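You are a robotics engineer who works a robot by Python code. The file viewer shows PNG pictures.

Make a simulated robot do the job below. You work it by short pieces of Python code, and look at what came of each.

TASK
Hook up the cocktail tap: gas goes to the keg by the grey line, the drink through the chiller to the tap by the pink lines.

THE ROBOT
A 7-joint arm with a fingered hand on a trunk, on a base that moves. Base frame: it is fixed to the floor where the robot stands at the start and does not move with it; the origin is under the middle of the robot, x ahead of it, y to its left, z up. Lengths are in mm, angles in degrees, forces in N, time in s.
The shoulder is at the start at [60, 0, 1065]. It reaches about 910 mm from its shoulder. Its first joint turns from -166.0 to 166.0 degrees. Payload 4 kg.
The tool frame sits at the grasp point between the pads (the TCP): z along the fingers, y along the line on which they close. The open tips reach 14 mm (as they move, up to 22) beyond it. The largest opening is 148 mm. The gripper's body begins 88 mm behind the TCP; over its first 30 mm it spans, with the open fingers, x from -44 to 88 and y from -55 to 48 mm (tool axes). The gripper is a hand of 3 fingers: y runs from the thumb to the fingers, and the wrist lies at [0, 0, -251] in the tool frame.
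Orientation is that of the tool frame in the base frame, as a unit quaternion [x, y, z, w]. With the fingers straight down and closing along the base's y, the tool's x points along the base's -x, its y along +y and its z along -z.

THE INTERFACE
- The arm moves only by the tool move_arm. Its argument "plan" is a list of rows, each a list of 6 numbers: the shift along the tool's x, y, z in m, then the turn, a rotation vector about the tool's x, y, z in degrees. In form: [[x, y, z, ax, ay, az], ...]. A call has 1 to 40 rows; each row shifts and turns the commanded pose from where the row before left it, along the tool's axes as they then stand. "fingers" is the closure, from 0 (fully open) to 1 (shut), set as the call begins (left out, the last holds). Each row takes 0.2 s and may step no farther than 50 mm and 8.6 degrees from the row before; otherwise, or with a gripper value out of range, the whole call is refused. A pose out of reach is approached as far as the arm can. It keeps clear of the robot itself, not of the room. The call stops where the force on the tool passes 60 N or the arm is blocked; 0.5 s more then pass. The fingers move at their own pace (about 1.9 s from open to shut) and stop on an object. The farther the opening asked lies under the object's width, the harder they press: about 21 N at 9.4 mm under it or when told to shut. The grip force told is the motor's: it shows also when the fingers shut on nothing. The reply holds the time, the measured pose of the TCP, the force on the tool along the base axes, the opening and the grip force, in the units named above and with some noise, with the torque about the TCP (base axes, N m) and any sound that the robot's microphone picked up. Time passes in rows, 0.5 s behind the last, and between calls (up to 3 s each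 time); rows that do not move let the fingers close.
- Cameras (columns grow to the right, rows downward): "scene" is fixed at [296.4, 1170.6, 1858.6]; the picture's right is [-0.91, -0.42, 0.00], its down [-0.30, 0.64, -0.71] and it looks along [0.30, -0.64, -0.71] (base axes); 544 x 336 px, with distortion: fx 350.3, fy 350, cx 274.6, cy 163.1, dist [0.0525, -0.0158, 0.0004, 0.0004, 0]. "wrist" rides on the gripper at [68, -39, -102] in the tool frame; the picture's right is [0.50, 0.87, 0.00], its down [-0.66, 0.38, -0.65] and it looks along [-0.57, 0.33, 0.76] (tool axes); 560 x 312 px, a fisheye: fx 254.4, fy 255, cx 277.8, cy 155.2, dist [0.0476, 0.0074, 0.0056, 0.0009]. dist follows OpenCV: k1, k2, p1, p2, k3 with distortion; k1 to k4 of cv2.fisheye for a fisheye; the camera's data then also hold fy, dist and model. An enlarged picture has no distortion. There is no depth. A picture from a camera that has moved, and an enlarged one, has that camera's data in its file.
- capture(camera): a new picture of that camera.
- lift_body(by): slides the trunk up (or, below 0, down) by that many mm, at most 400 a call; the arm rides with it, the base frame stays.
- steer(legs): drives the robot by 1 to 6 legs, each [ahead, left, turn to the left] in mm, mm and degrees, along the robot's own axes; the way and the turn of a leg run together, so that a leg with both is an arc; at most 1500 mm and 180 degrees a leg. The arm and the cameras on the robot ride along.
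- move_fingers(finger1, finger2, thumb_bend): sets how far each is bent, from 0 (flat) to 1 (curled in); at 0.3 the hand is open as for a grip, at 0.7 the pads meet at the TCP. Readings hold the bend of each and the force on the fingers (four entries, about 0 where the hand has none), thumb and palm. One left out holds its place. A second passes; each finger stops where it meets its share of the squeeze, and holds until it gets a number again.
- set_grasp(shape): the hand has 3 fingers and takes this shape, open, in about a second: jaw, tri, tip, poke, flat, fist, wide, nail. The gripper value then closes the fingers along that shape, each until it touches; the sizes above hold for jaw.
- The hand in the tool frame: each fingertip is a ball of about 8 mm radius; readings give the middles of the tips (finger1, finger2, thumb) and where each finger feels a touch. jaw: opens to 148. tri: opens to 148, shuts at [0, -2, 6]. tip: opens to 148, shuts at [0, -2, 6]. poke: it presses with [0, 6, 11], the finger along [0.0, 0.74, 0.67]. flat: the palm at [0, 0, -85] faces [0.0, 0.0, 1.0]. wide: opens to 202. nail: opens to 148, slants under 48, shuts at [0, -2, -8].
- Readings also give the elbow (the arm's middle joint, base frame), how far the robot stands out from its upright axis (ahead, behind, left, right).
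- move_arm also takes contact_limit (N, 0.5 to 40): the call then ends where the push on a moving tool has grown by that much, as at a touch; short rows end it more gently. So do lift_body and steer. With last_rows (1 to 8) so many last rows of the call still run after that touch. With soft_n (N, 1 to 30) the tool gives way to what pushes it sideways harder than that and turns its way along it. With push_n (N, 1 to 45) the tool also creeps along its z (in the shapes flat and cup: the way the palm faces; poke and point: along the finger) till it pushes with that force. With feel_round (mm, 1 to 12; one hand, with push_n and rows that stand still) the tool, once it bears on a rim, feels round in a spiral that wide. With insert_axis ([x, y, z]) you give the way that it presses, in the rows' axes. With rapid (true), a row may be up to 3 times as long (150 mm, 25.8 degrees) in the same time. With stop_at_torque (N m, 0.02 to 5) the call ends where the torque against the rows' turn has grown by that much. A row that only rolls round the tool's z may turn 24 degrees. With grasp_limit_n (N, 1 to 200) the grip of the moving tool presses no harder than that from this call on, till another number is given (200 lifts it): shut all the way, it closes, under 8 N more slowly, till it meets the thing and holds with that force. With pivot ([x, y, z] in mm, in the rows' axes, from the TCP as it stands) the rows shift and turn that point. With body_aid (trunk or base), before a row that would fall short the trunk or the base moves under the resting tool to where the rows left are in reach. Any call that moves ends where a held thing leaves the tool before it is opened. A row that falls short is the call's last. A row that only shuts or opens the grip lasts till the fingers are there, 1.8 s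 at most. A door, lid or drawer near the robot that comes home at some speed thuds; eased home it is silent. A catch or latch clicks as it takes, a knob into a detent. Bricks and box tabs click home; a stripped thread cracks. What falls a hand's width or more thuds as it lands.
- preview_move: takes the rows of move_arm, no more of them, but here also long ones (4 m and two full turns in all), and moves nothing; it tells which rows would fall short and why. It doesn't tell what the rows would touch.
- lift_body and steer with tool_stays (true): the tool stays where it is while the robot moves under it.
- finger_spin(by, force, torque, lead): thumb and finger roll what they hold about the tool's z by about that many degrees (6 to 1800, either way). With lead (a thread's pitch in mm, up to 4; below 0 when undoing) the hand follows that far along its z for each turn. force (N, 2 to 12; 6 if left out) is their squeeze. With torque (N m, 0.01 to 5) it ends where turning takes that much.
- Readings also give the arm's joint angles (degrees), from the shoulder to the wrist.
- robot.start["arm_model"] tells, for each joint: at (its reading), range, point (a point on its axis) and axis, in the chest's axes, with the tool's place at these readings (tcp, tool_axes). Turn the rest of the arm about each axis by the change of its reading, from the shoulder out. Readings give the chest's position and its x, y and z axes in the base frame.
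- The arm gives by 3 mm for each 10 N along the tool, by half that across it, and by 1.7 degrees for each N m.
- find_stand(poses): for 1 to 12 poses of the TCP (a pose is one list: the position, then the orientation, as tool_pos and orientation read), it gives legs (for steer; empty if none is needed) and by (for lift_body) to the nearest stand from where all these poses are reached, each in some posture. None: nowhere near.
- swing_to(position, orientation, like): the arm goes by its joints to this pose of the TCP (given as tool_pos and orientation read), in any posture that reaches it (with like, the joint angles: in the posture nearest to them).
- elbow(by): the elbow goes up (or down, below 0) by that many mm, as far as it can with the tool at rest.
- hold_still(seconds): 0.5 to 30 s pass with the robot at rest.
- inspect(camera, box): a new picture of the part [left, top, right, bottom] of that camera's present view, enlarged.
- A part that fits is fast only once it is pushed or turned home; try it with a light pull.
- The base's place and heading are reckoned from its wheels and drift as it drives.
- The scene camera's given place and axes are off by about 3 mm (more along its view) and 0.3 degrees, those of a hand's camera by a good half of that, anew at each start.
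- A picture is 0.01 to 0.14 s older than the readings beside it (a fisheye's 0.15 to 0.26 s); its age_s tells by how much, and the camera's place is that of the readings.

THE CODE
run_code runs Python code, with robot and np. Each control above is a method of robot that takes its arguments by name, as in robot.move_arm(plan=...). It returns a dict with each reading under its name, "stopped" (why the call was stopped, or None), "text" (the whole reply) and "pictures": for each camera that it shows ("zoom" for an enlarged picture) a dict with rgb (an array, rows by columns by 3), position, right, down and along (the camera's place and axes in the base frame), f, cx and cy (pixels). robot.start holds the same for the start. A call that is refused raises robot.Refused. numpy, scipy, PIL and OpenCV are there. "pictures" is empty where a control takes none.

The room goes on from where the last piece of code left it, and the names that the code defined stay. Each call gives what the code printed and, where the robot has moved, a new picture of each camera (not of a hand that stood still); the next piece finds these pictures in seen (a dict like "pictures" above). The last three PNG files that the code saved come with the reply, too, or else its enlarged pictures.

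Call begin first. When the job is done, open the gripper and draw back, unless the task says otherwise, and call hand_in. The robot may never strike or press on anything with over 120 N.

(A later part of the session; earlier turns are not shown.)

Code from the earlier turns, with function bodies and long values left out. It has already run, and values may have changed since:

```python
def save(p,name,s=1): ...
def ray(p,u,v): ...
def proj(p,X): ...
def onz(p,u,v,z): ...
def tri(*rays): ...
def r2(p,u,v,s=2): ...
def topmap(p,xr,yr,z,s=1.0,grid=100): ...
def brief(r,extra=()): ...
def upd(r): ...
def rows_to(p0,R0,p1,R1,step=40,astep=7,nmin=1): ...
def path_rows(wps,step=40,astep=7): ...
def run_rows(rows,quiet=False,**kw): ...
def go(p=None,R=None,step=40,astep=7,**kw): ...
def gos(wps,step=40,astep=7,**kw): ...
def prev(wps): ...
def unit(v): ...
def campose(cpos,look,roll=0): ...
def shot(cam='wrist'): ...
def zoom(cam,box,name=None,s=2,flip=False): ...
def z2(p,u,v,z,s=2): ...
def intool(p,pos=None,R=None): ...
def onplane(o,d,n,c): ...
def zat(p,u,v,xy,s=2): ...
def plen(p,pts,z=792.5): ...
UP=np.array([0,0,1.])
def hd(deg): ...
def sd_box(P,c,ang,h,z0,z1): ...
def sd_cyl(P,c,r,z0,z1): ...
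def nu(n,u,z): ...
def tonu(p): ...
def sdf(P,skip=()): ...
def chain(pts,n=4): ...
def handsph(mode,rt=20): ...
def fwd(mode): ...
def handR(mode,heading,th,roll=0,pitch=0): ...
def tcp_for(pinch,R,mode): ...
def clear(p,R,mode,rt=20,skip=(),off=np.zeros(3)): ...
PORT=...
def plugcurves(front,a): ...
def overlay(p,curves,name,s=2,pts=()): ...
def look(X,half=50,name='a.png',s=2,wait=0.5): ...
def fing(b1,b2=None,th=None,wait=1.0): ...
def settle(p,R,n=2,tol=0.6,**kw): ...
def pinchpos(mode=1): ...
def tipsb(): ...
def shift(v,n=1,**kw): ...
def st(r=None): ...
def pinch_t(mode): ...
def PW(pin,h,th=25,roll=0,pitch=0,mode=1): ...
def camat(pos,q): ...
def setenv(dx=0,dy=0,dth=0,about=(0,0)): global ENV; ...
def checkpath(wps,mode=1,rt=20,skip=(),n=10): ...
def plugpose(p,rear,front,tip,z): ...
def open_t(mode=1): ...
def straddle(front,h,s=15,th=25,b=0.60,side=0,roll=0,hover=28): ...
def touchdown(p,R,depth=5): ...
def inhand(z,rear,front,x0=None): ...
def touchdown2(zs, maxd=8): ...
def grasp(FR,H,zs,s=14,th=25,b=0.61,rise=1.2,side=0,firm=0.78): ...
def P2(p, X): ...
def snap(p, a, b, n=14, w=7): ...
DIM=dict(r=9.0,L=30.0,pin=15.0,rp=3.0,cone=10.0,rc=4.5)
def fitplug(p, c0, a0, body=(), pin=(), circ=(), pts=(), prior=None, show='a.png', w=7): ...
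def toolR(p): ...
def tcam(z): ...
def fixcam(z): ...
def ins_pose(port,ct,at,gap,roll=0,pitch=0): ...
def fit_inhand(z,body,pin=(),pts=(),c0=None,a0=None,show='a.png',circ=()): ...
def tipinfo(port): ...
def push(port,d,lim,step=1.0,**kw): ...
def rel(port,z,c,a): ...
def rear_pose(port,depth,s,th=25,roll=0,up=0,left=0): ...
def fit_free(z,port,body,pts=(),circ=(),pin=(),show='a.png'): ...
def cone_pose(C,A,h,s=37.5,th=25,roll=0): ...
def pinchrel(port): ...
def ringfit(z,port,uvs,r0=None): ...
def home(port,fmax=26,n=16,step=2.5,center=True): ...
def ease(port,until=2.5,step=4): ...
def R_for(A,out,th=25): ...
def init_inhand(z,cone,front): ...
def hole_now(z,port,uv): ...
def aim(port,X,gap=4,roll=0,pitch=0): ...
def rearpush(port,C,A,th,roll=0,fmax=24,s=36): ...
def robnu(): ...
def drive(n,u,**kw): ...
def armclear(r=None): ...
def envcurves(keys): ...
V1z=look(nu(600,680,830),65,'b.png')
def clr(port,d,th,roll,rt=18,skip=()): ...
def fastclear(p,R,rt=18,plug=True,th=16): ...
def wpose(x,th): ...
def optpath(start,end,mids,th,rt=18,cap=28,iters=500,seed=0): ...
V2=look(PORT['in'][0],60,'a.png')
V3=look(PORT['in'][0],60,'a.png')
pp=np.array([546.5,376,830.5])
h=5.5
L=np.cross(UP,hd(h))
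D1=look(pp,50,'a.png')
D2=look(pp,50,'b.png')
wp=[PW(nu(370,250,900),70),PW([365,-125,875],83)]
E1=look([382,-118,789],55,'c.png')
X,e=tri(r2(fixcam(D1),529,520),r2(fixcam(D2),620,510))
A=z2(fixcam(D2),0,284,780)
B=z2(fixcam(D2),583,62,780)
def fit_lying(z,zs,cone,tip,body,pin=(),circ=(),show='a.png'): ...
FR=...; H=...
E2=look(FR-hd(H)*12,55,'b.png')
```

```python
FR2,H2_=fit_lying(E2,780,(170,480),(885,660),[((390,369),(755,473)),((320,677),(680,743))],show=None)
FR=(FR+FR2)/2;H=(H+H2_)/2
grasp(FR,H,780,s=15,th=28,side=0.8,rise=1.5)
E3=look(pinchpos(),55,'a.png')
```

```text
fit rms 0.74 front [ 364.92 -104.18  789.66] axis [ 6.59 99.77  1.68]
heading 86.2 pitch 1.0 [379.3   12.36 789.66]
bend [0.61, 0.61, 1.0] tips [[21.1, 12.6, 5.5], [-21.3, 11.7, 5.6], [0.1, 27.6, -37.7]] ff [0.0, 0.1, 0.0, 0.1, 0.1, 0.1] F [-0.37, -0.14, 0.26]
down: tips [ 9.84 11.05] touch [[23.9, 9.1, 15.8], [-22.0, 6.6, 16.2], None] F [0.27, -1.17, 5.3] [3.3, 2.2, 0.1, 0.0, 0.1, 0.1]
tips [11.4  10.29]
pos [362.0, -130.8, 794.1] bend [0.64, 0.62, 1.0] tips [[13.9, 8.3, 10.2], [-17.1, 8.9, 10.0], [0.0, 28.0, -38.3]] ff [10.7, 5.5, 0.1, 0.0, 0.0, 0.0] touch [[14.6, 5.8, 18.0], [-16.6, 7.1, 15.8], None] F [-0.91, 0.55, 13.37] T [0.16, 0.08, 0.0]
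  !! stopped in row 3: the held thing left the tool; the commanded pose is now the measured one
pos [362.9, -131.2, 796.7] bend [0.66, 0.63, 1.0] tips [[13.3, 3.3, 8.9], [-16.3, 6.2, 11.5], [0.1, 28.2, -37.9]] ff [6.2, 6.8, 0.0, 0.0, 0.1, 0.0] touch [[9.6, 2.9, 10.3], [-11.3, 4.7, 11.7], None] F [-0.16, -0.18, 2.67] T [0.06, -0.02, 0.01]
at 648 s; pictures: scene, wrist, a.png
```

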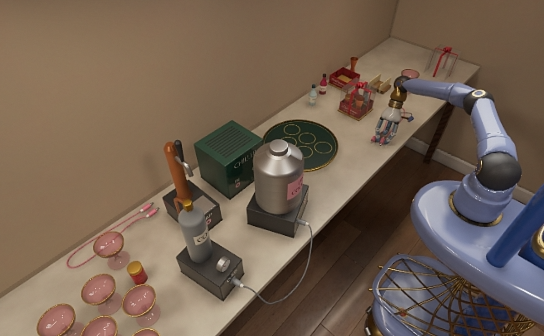

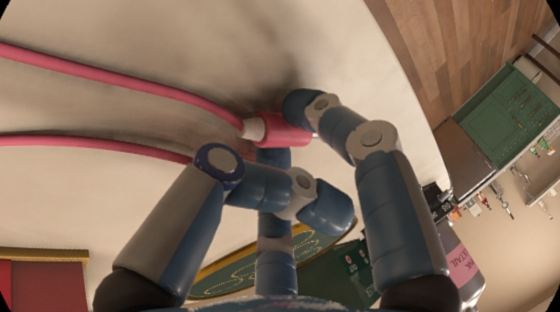

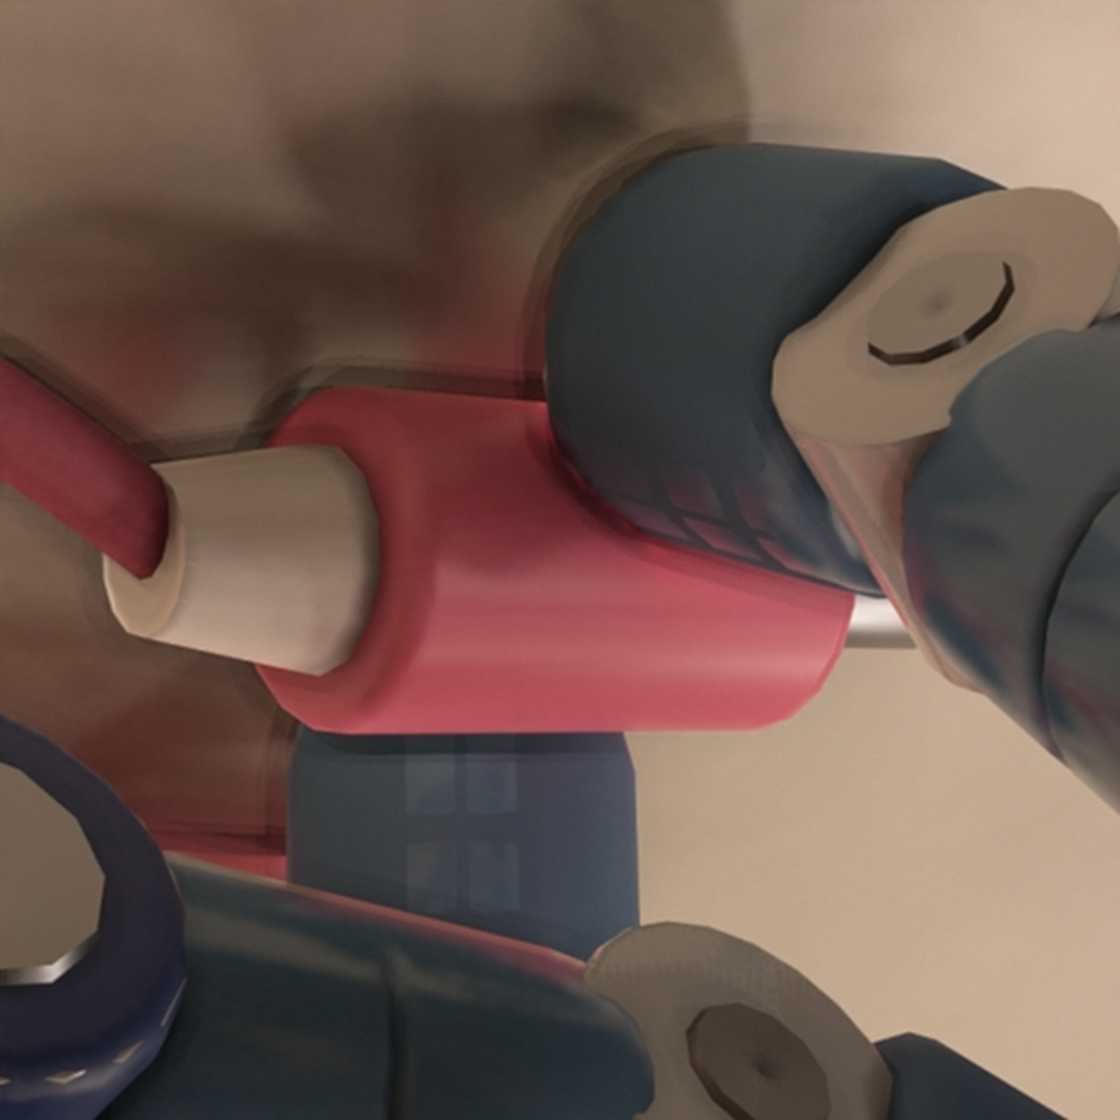

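```python
c0,a0=init_inhand(E3,(145,550),(780,565))
ct,at=fit_inhand(E3,body=[((345,389),(540,402)),((335,733),(750,730))],pin=[((850,648),(905,648))],pts=[(-40,(145,550))],circ=[(0,9,[(851,615),(820,690)])],c0=c0,a0=a0,show=None)
shift([0,0,20],2,quiet=True); r=st()
assert min(r['finger forces'][:2])>3
wp=[PW(nu(420,30,920),80),PW(nu(450,130,1020),70),PW(nu(440,300,1000),50),PW(nu(380,420,930),20),ins_pose('drink',ct,at,40),ins_pose('drink',ct,at,14)]
checkpath(wp);rr=prev(wp);assert 'every row' in rr['text']
r=gos(wp[:3],step=20,astep=5)
z=zoom('scene',[290,80,450,220],'b.png')
if not r['stopped']: r=gos(wp[3:],step=15,astep=5)
st()
I1=look(pinchpos()+hd(5)*2,65)
z=zoom('scene',[280,90,440,250],'c.png')
```

```text
fit rms 0.26 front [-0.38 16.88 16.65] axis [ 7.35 87.87 47.17]
yaw 4.2 theta 28.2 axis - tips [ 0.1   0.02 -0.05] s 13.8 tips yaw 7.3
pos [362.1, -131.3, 814.5] bend [0.66, 0.63, 1.0] tips [[13.4, 2.6, 8.9], [-16.3, 6.2, 11.5], [-0.1, 29.2, -38.3]] ff [5.4, 5.5, 0.0, 0.0, 0.0, 0.0] touch [[7.3, 2.5, 10.1], [-9.6, 5.3, 11.1], None] F [0.54, 0.09, -0.03] T [0.01, 0.01, -0.02]
clearance [(34.8, 'table', 'f2'), (95.3, 'gift', 'palm'), (187.8, 'gift', 'th'), (84.9, 'kegbase', 'f1'), (46.1, 'table', 'f2'), (34.0, 'kegbase', 'f1')]
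every row is in reach
fingertips at the last pose, as now bent (base frame): [[495.0, 392.0, 833.0], [499.0, 364.0, 831.0], [496.0, 377.0, 886.0]]
t 654.4 pos [506.3, 145.7, 1007.3] q [0.335, 0.917, 0.203, 0.073] F [-0.8, -0.2, -0.1] T [0.03, -0.02, 0.02] open 39.8 gf 5.5 stop None joint angles:[52.5, 50.9, 77.5, 98.2, -35.6, 54.9, -39.1]
t 659.7 pos [487.2, 379.7, 837.1] q [0.681, 0.691, 0.187, 0.156] F [-0.4, 0.4, -0.2] T [-0.01, 0.01, 0.03] open 40.0 gf 5.6 stop None joint angles:[-56.5, 37.9, -21.3, 121.1, -46.1, -6.0, 70.3]
pos [487.1, 379.5, 837.2] bend [0.66, 0.63, 1.0] tips [[13.4, 2.6, 8.9], [-16.3, 6.2, 11.5], [0.1, 29.8, -38.3]] ff [5.1, 5.3, 0.1, 0.0, 0.0, 0.0] touch [[7.8, 2.8, 9.7], [-10.2, 4.5, 10.7], None] F [0.05, -0.2, -0.14] T [-0.01, -0.05, 0.0]
at 661 s; pictures: scene, wrist, b.png, a.png, c.png
```

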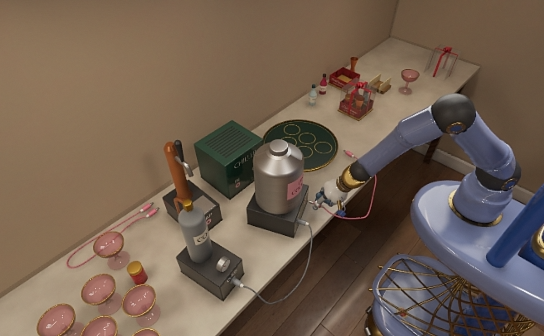

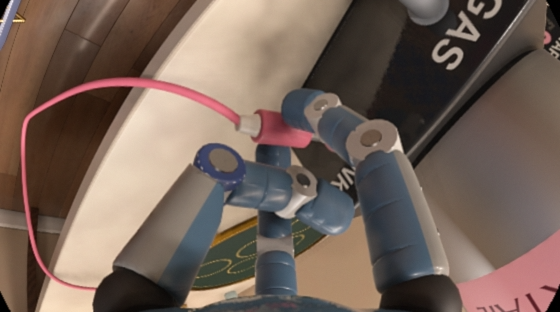

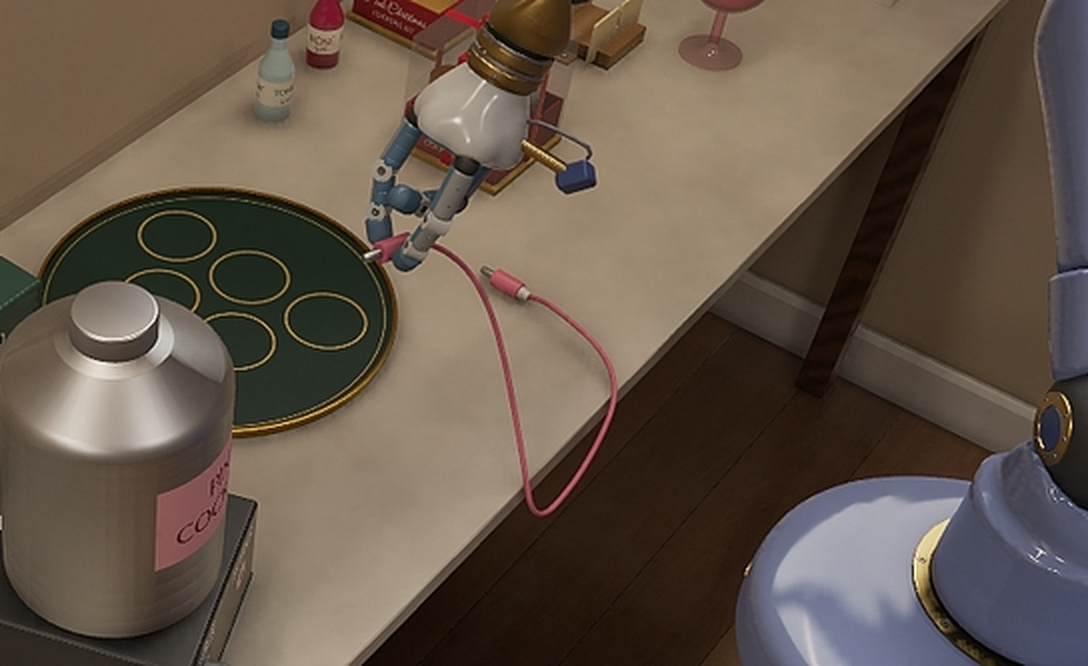

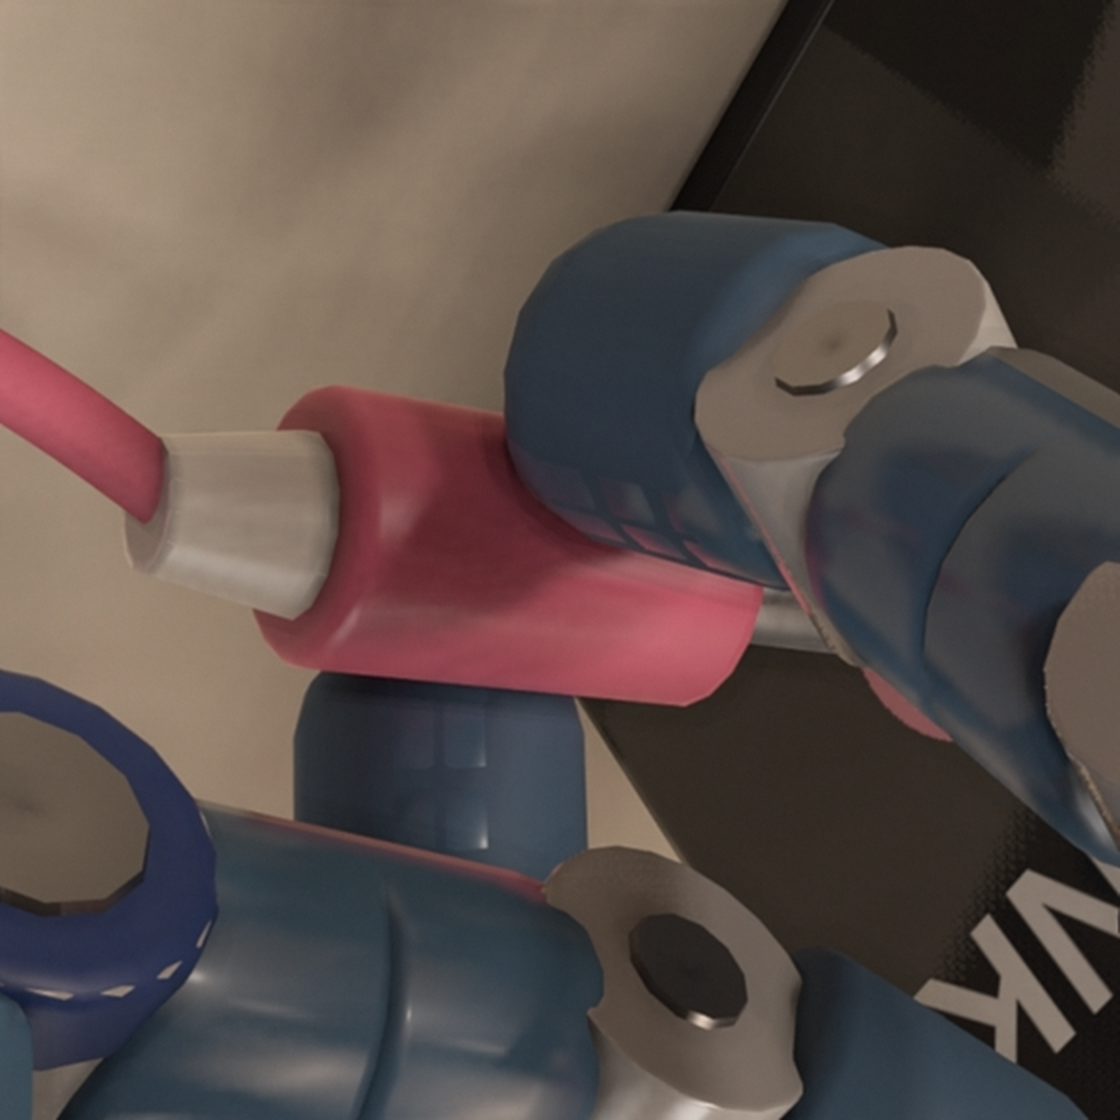

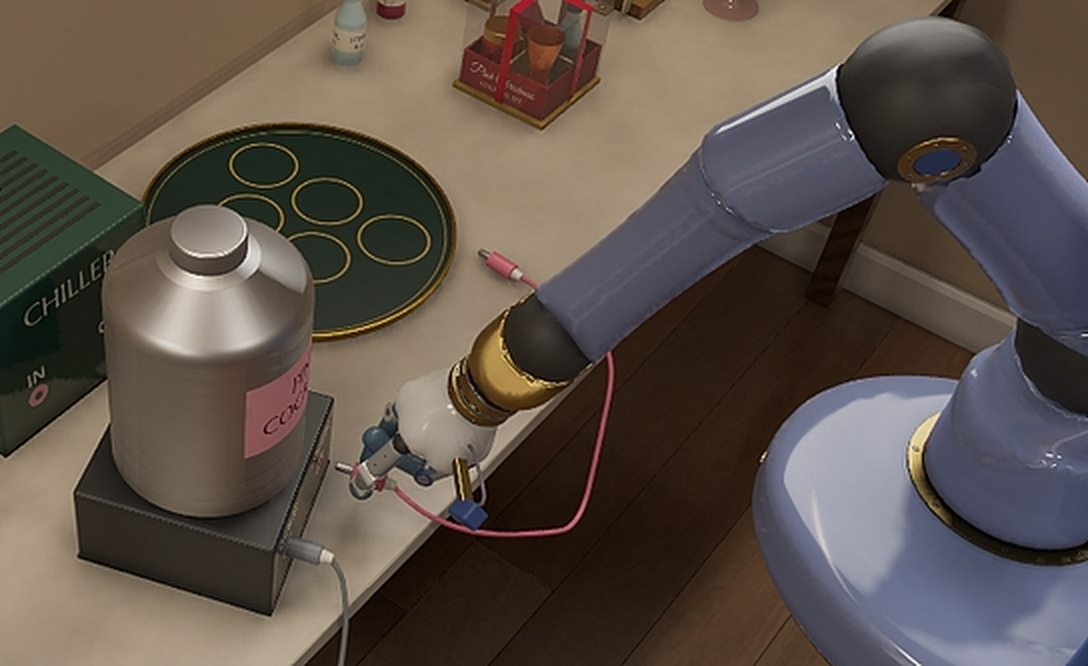

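```python
c0,a0=init_inhand(I1,(150,503),(710,570))
ct,at=fit_inhand(I1,body=[((350,388),(498,412)),((305,667),(675,705))],pin=[((757,644),(820,652))],pts=[(-40,(150,503))],circ=[(0,9,[(761,590),(748,645),(715,695)])],c0=c0,a0=a0,show=None)
Pn=ringfit(I1,'drink',[(862,668),(878,700),(905,725),(948,741)],r0=12.15)
p,R=aim('drink',PORT['drink'][0]); go(p,R,step=5,astep=3,quiet=True); upd(robot.hold_still(seconds=0.5)); T=tipinfo('drink')
B=np.c_[hd(5.3),np.cross(UP,hd(5.3)),UP]
shift(B@[0,-T[1]*.5,-T[2]*.5],quiet=True)
push('drink',13,3.5)
I2=look(pinchpos()+hd(5)*5,65,'a.png')
```

```text
fit rms 0.65 front [-0.48 17.73 16.5 ] axis [12.02 94.11 31.61]
yaw 6.9 theta 18.6 axis - tips [-0.79 -0.46  1.67] s 14.6 tips yaw 8.1
ring centre [1.92 0.14] r 12.0 rms 0.09845490192963315
   tip (in,left,up) [-4.52 -1.03  1.43] force [ 0.32 -0.25 -0.37] ff [5.1, 5.4] tips [[13.4, 2.6, 8.9], [-16.3, 6.2, 11.5]]
push None [-3.4, -0.4, -0.8]
   tip (in,left,up) [ 7.32 -2.05 -0.02] force [-2.56 -0.05 -0.05] ff [5.3, 5.5] tips [[13.1, 2.7, 9.1], [-16.2, 3.8, 10.2]]
at 667 s; pictures: scene, wrist, a.png
```

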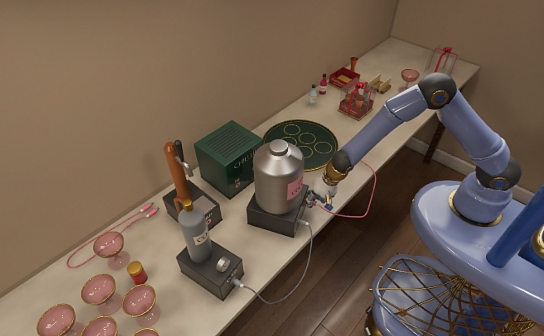

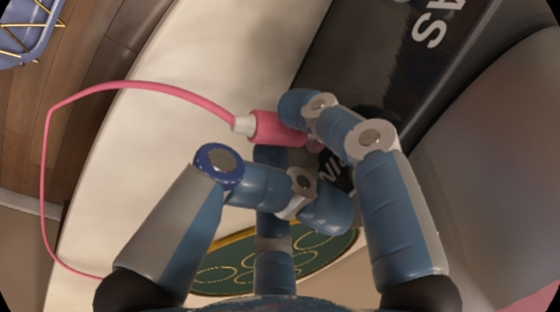

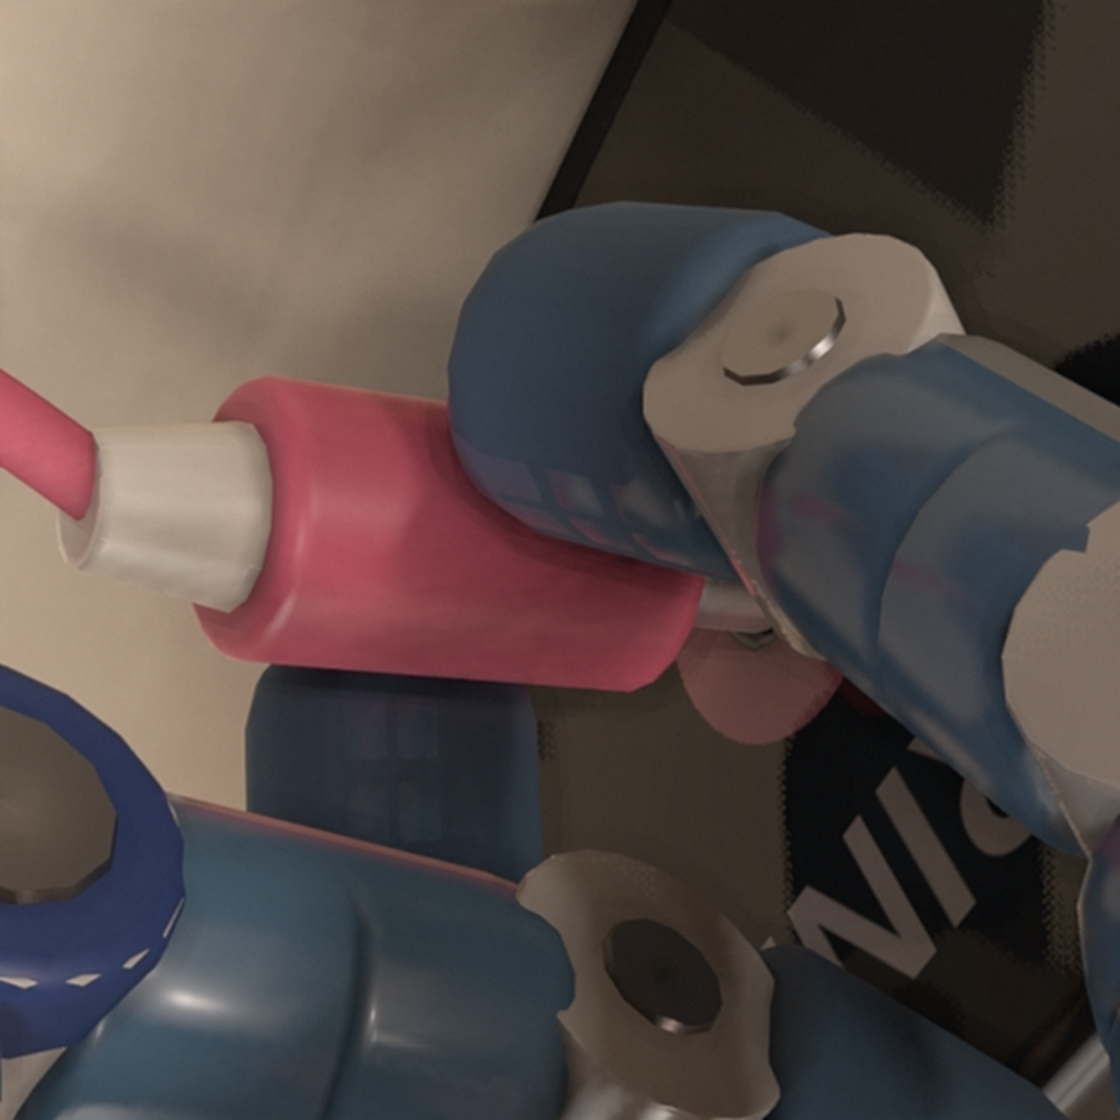

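```python
def deepen(port,n=4,fmax=6.5,zoff=1.0):
    P,h=PORT[port];B=np.c_[hd(h),np.cross(UP,hd(h)),UP]
    for i in range(n):
        e=(tipsb()[:2].mean(0)-P)@B-[0,0,zoff]; cor=-np.clip(e[1:]*0.6,-1.2,1.2)
        r=shift(B@[2.0,*cor],2,quiet=True); pinchrel(port)
        if -np.array(r['force'])@hd(h)>fmax or r['stopped']: break
deepen('drink',3,zoff=1.5)
I3=look(pinchpos()+hd(5)*5,65,'a.png')
```

```text
pinch rel [-23.91   0.68   1.42] F [-4.33 -0.1  -0.1 ] ff [5.1, 5.9] tips [[11.8, 0.7, 8.4], [-15.6, 2.7, 9.7]] [] None
   pinch rel [-22.72  -0.25   1.59] F [-4.64 -0.27  0.5 ] ff [5.5, 5.8] tips [[11.8, 0.1, 8.6], [-16.5, 2.8, 10.4]] [] None
   pinch rel [-19.53  -1.78   2.15] F [-3.93 -0.14  1.4 ] ff [5.4, 6.1] tips [[11.8, 0.1, 8.6], [-17.2, 1.7, 9.9]] [] None
at 670 s; pictures: scene, wrist, a.png
```

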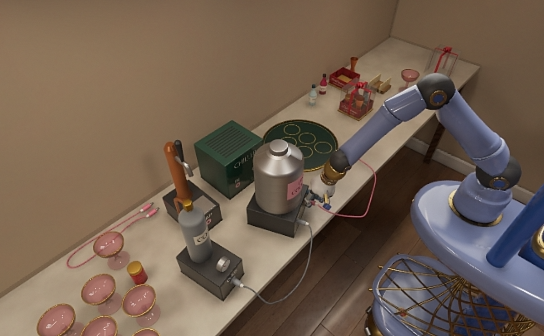

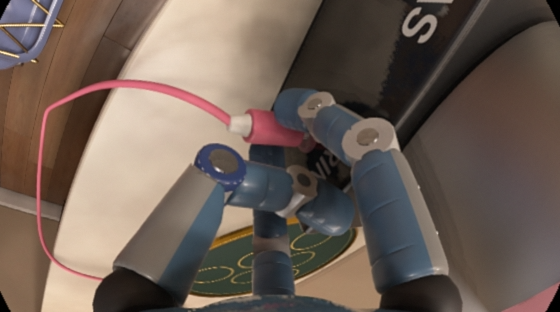

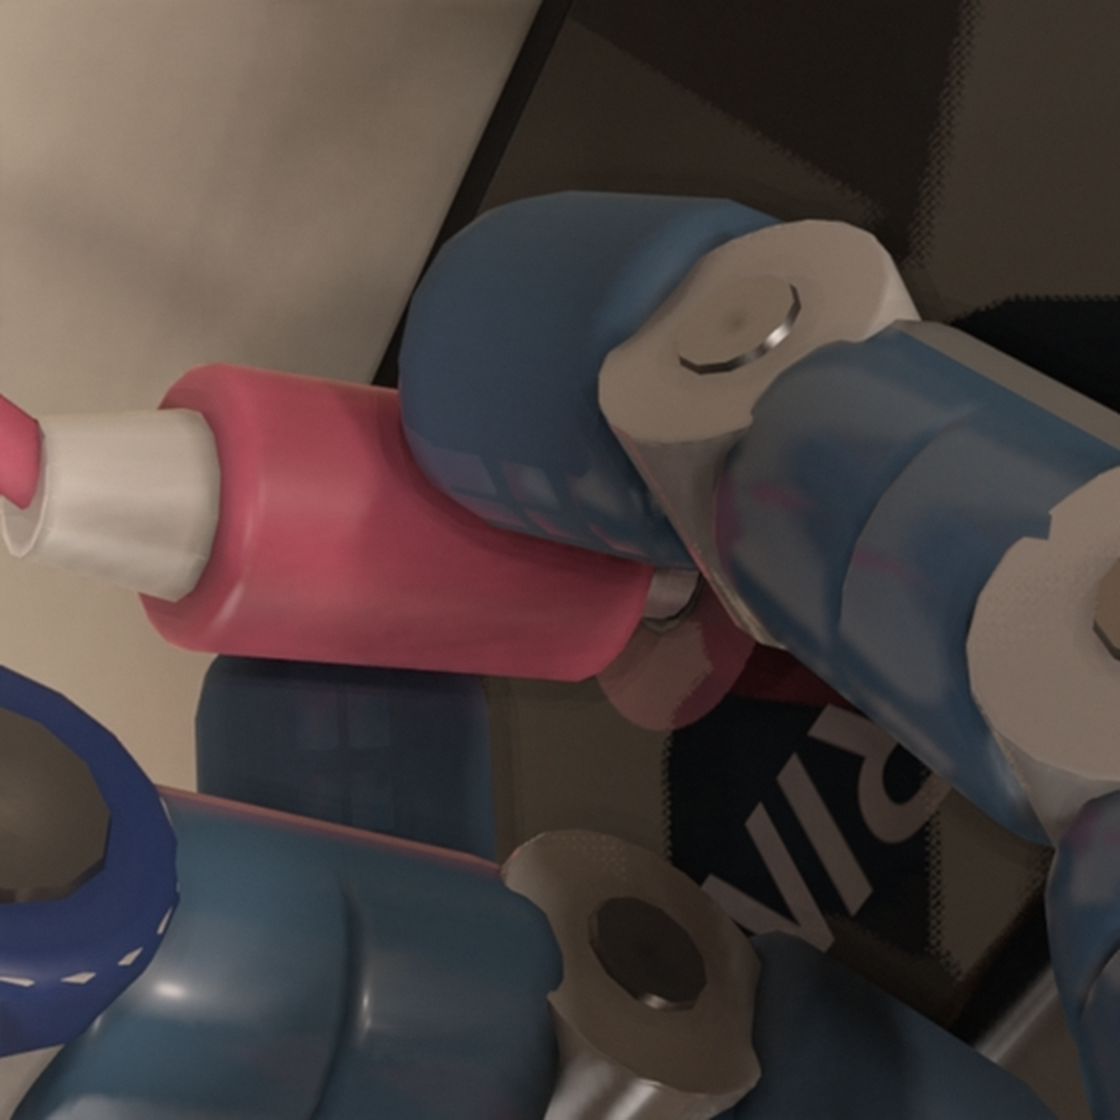

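```python
st(); pinchrel('drink')
W=shot('wrist'); save(W,'w.png',2); S=shot('scene'); save(S,'s.png',2)
```

```text
pos [516.5, 380.0, 841.7] bend [0.68, 0.64, 1.0] tips [[11.8, 0.1, 8.6], [-17.2, 1.7, 9.9], [0.3, 29.4, -38.2]] ff [5.5, 5.9, 0.0, 0.0, 0.0, 0.0] touch [[5.7, -0.3, 9.2], [-11.0, 0.7, 9.6], None] F [-4.06, -0.61, -0.23] T [-0.03, 0.03, 0.01]
   pinch rel [-19.44  -1.99   2.25] F [-4.1  -0.23 -0.23] ff [5.5, 5.9] tips [[11.8, 0.1, 8.6], [-17.2, 1.7, 9.9]] [] None
at 671 s; pictures: scene, wrist, w.png, s.png
```

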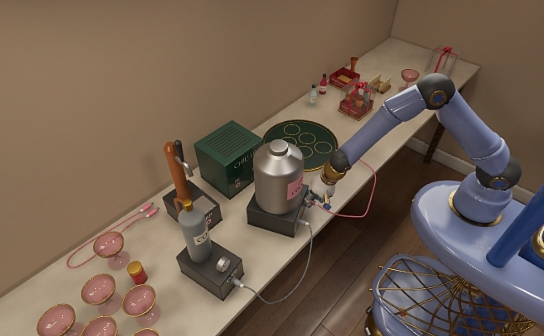

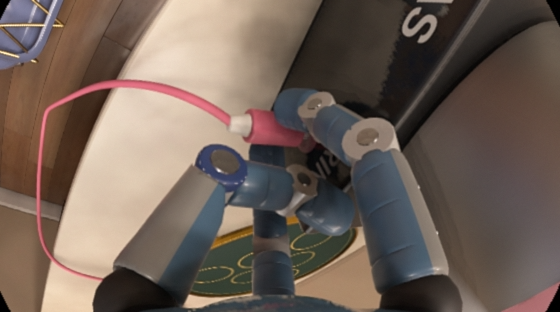

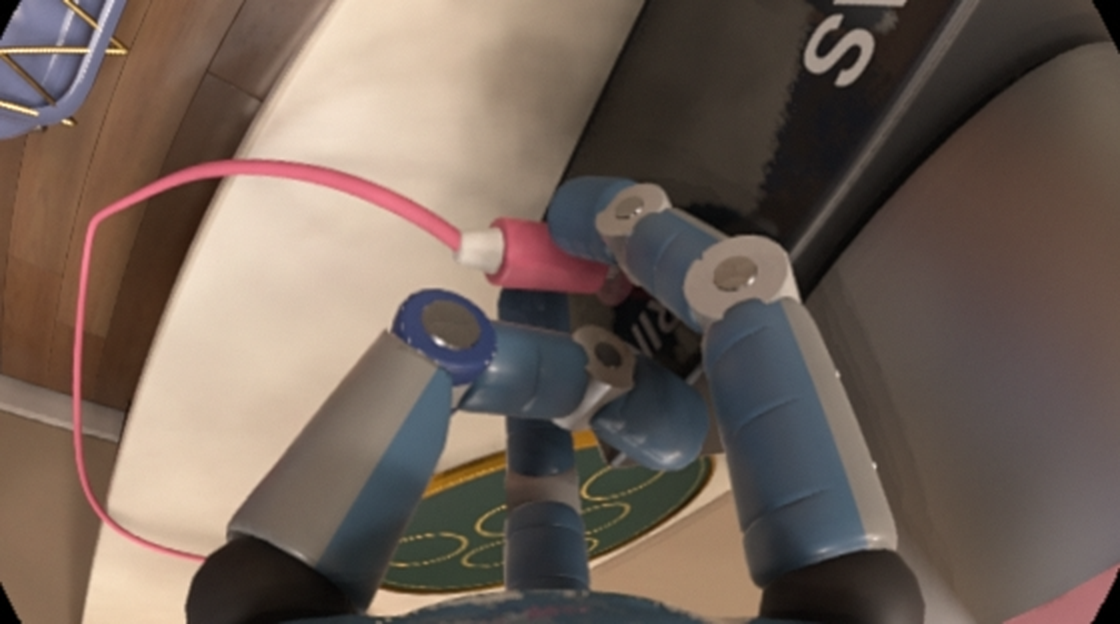

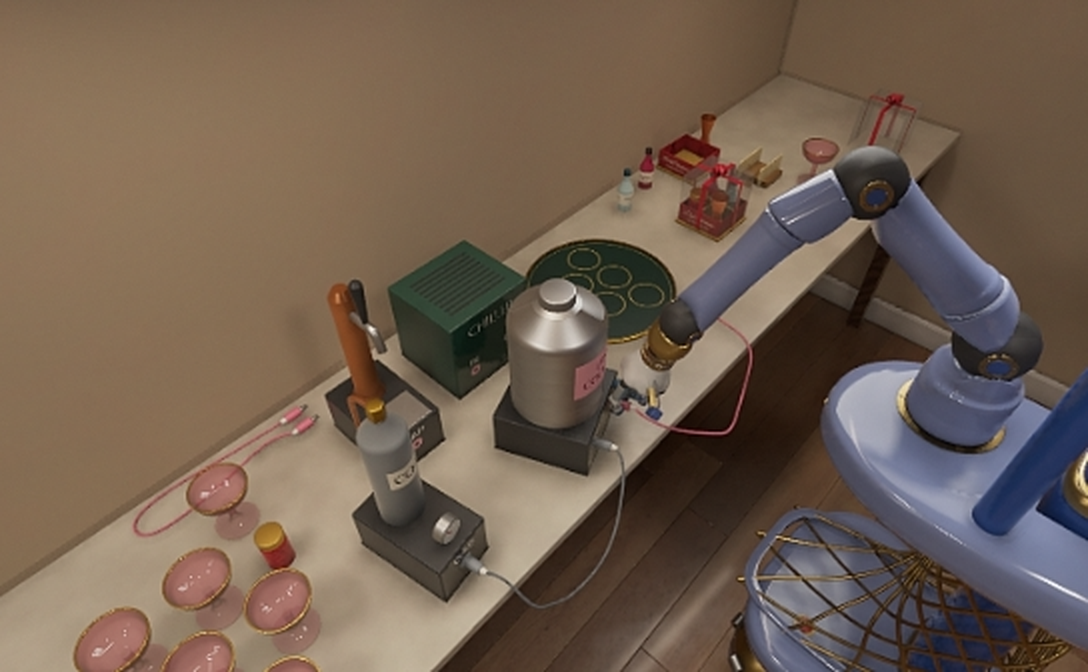

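```python
shift(-hd(5.3)*1.2,2,quiet=True); upd(robot.hold_still(seconds=0.5)); pinchrel('drink')
fing(0.60,wait=0.6)
p,R=rear_pose('drink',7,42,up=3,th=28); print(clear(p,R,1,20))
go(p,R,step=5,astep=4); settle(p,R,n=1)
z=look(PORT['drink'][0]-hd(5.3)*22,50,'a.png')
```

```text
pinch rel [-20.35  -0.25   3.91] F [-3.09  0.11 -0.14] ff [5.7, 5.8] tips [[11.8, 0.1, 8.6], [-15.4, 3.5, 9.6]] [] None
bend [0.61, 0.6, 1.0] tips [[20.7, 12.0, 5.4], [-23.4, 11.8, 7.2], [-0.3, 29.5, -37.9]] ff [10.5, 0.1, 0.1, 0.1, 0.0, 0.0] F [-9.91, -3.5, -4.19]
(43.4, 'kegbase', 'f1')
t 676.1 pos [486.1, 379.2, 837.2] q [0.657, 0.713, 0.183, 0.162] F [-0.7, 0.5, 0.0] T [-0.01, -0.01, -0.05] open 37.0 gf 0.0 stop None joint angles:[-58.4, 38.4, -23.4, 121.2, -49.6, -7.1, 70.7]
at 678 s; pictures: scene, wrist, a.png
```

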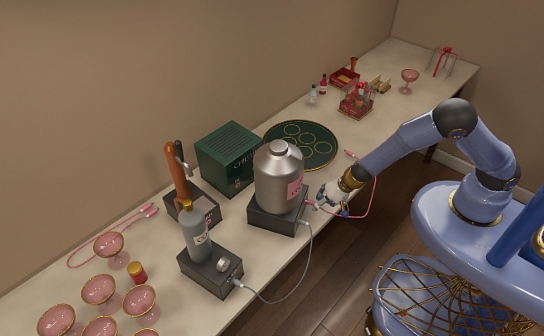

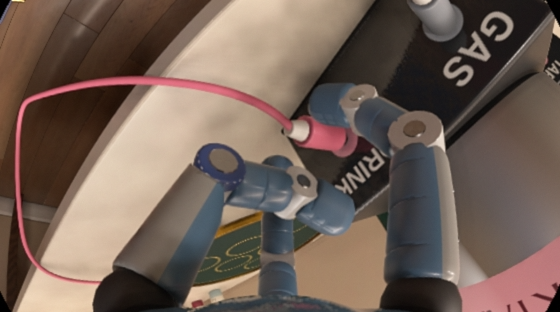

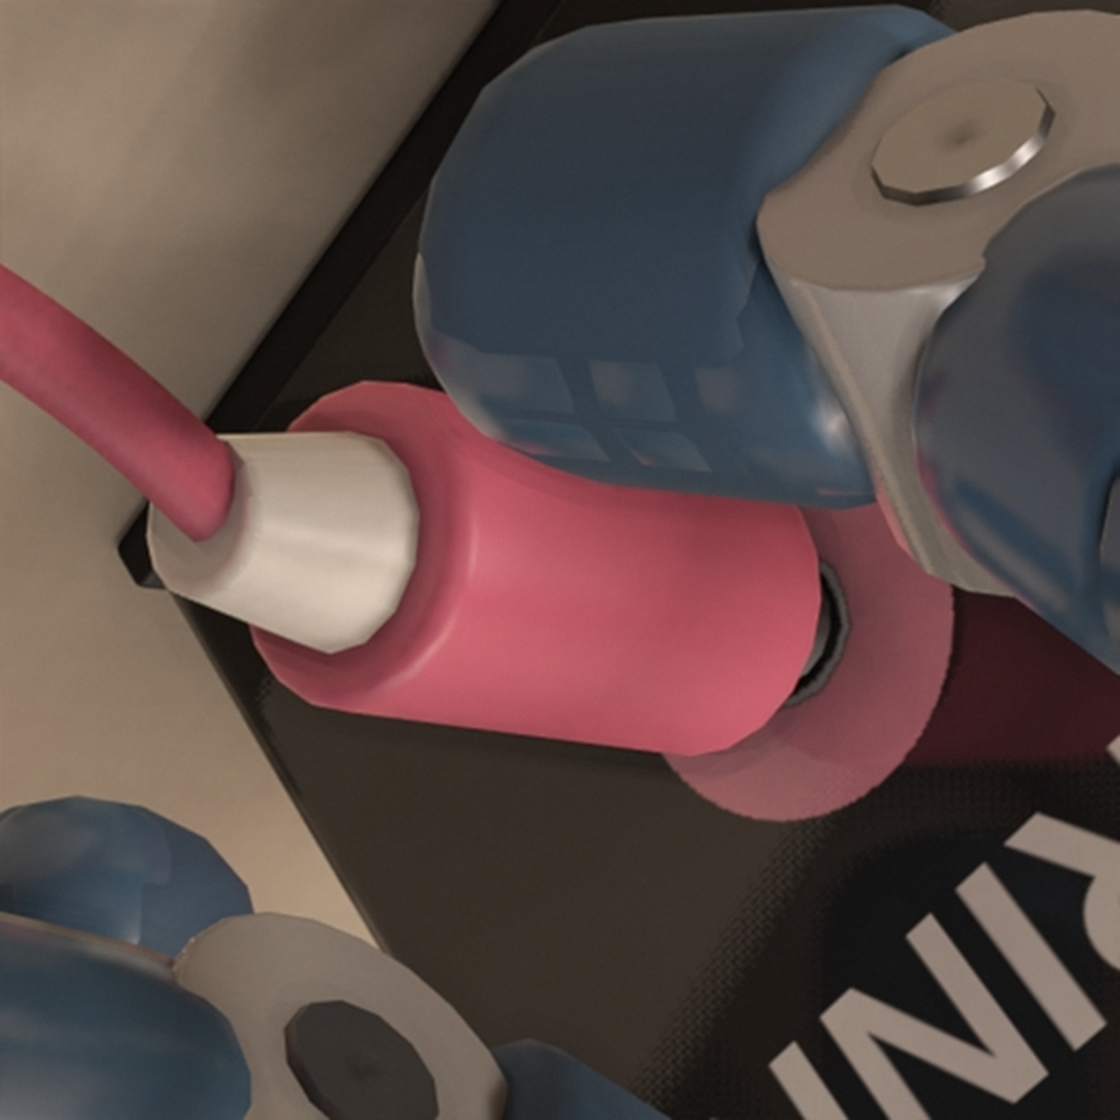

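```python
X=ringfit(z,'drink',[(952,610),(945,680),(912,758),(860,803),(795,821),(720,804),(680,772)],r0=12.1)
old=PORT['drink']; PORT['drink']=(X,old[1])
C,A=fit_free(z,'drink',body=[((360,711),(660,751))],pts=[(-40,(192,517))],circ=[(0,9,[(820,590),(808,670),(770,722),(720,752)]),(-30,9,[(300,418),(365,382),(262,655),(305,702)])])
```

```text
ring centre [0.01 1.03] r 12.0 rms 0.22930401769297679
fit rms 0.92 front [532.88 380.45 830.73] axis [99.03 11.21  8.22]
tip rel [8.4  0.05 0.08] yaw 1.2 pitch 4.7 gap 6.5
at 678 s; pictures: a.png
```

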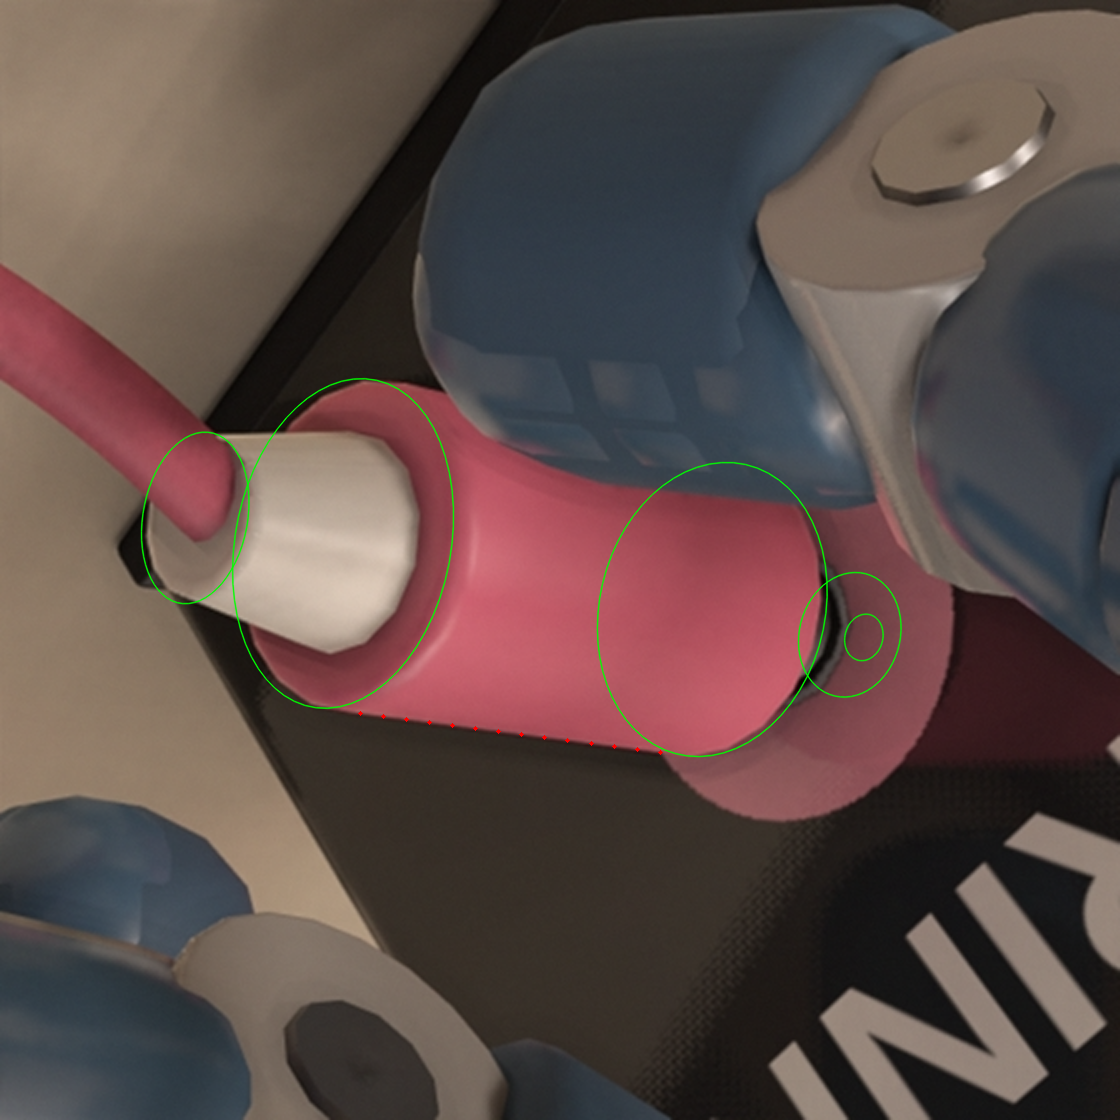

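```python
r=rearpush('drink',C,A,25)
```

```text
clear (34.7, 'kegbase', 'f2') (14.7, 'kegbase', 'f2')
bend [0.62, 0.62, 1.0] tips [[20.7, 12.5, 5.1], [-20.0, 11.0, 6.0], [-0.3, 29.5, -37.9]] ff [0.0, 0.0, 0.0, 0.1, 0.0, 0.0] F [0.0, 0.01, -0.15]
   pinch rel [-44.42  -0.78  -6.27] F [ 2.92 -0.08  0.01] ff [5.5, 6.1] tips [[11.0, 4.2, 5.4], [-10.8, 3.8, 5.0]] [] None
   pinch rel [-43.7   -0.77  -5.33] F [ 1.6  -0.05  0.4 ] ff [5.8, 6.8] tips [[10.5, 3.2, 5.0], [-10.0, 3.2, 5.2]] [] None
   pinch rel [-43.59   1.1   -4.08] F [-0.8   0.07 -0.7 ] ff [6.7, 7.2] tips [[10.7, 2.8, 4.8], [-9.8, 1.2, 3.7]] [] None
   pinch rel [-42.97   0.06  -3.53] F [-3.51  0.02  0.3 ] ff [7.5, 8.0] tips [[10.9, -0.2, 4.2], [-10.2, 0.2, 4.3]] [] None
   pinch rel [-41.98  -1.11  -1.83] F [-5.3   0.29  0.1 ] ff [7.6, 8.0] tips [[10.9, -0.2, 4.2], [-10.2, 0.2, 4.3]] [] None
   pinch rel [-40.71  -0.28  -1.43] F [-5.67  0.63  0.6 ] ff [8.1, 8.5] tips [[10.4, -0.9, 4.4], [-9.6, -1.1, 3.6]] [] None
   pinch rel [-41.17   1.61  -0.91] F [-8.24 -0.04 -1.5 ] ff [8.6, 9.4] tips [[11.4, -2.4, 2.9], [-9.9, -3.4, 2.4]] [] None
   pinch rel [-39.72   0.32  -0.82] F [-9.92 -0.89 -0.7 ] ff [9.8, 9.9] tips [[10.4, -3.9, 3.3], [-10.7, -3.7, 3.4]] [] None
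   pinch rel [-39.28  -1.49  -0.87] F [-11.18  -0.37  -1.8 ] ff [10.4, 10.2] tips [[10.4, -5.4, 3.5], [-10.4, -4.3, 2.1]] [] None
   pinch rel [-39.79  -0.52   0.7 ] F [-12.4   -0.46  -0.6 ] ff [10.4, 11.4] tips [[10.7, -6.4, 1.8], [-10.2, -5.6, 1.7]] [] None
   pinch rel [-38.3    0.13   0.16] F [-15.79  -0.24  -0.4 ] ff [11.6, 12.3] tips [[11.4, -7.3, 1.5], [-9.7, -7.4, 1.5]] [] None
  !! heard: snap
   pinch rel [-34.3    0.18  -0.97] F [-12.77  -0.12   0.2 ] ff [10.5, 11.4] tips [[10.6, -7.4, 1.1], [-10.8, -7.8, 1.5]] ['heard: snap'] None
at 693 s; pictures: scene, wrist
```

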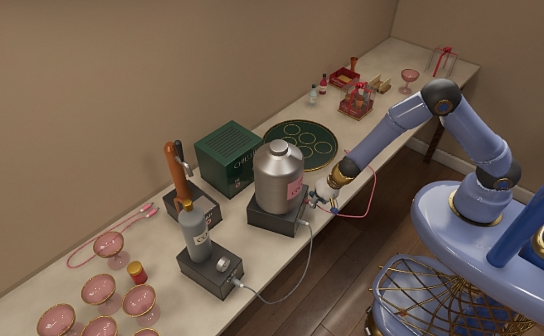

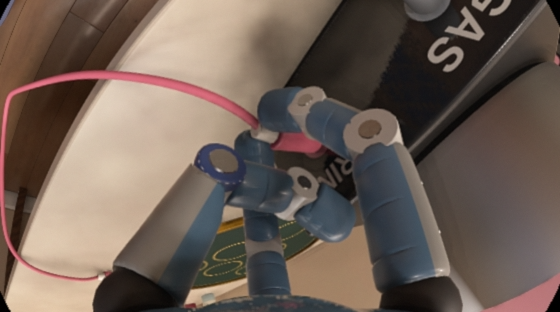

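```python
ease('drink'); fing(0.58,wait=0.6)
shift(-hd(5.3)*6+UP*8,3,quiet=True)
z=look(PORT['drink'][0]-hd(5.3)*18,50,'a.png')
```

```text
pinch rel [-35.91   0.03  -0.71] F [-8.88 -1.49 -0.8 ] ff [9.3, 10.2] tips [[10.1, -4.1, 1.8], [-10.0, -6.2, 2.3]] [] None
   pinch rel [-35.63   0.49  -1.53] F [-5.93 -0.05 -1.  ] ff [8.8, 9.1] tips [[9.4, -2.7, 3.4], [-9.8, -3.1, 3.5]] [] None
   pinch rel [-34.17  -0.47  -0.63] F [-2.36  0.52  0.6 ] ff [8.2, 8.3] tips [[10.9, -0.6, 3.8], [-10.7, -1.2, 4.3]] [] None
   pinch rel [-36.27  -0.41  -1.11] F [-0.88  0.28 -0.9 ] ff [7.8, 7.9] tips [[10.9, 0.2, 4.1], [-10.6, 0.3, 4.8]] [] None
   pinch rel [-36.74  -1.1   -0.4 ] F [ 0.84 -0.68  0.3 ] ff [7.0, 7.8] tips [[9.4, 1.0, 4.2], [-10.0, 0.4, 4.0]] [] None
   pinch rel [-36.94  -0.57   0.46] F [ 3.16 -0.59 -1.8 ] ff [6.3, 7.1] tips [[9.9, 2.5, 5.2], [-9.8, 2.2, 4.4]] [] None
bend [0.57, 0.57, 1.0] tips [[28.0, 15.7, 5.6], [-28.0, 17.3, 6.4], [0.5, 28.1, -39.1]] ff [0.0, 0.0, 0.0, 0.0, 0.0, 0.0] F [0.21, -0.09, 0.16]
at 700 s; pictures: scene, wrist, a.png
```

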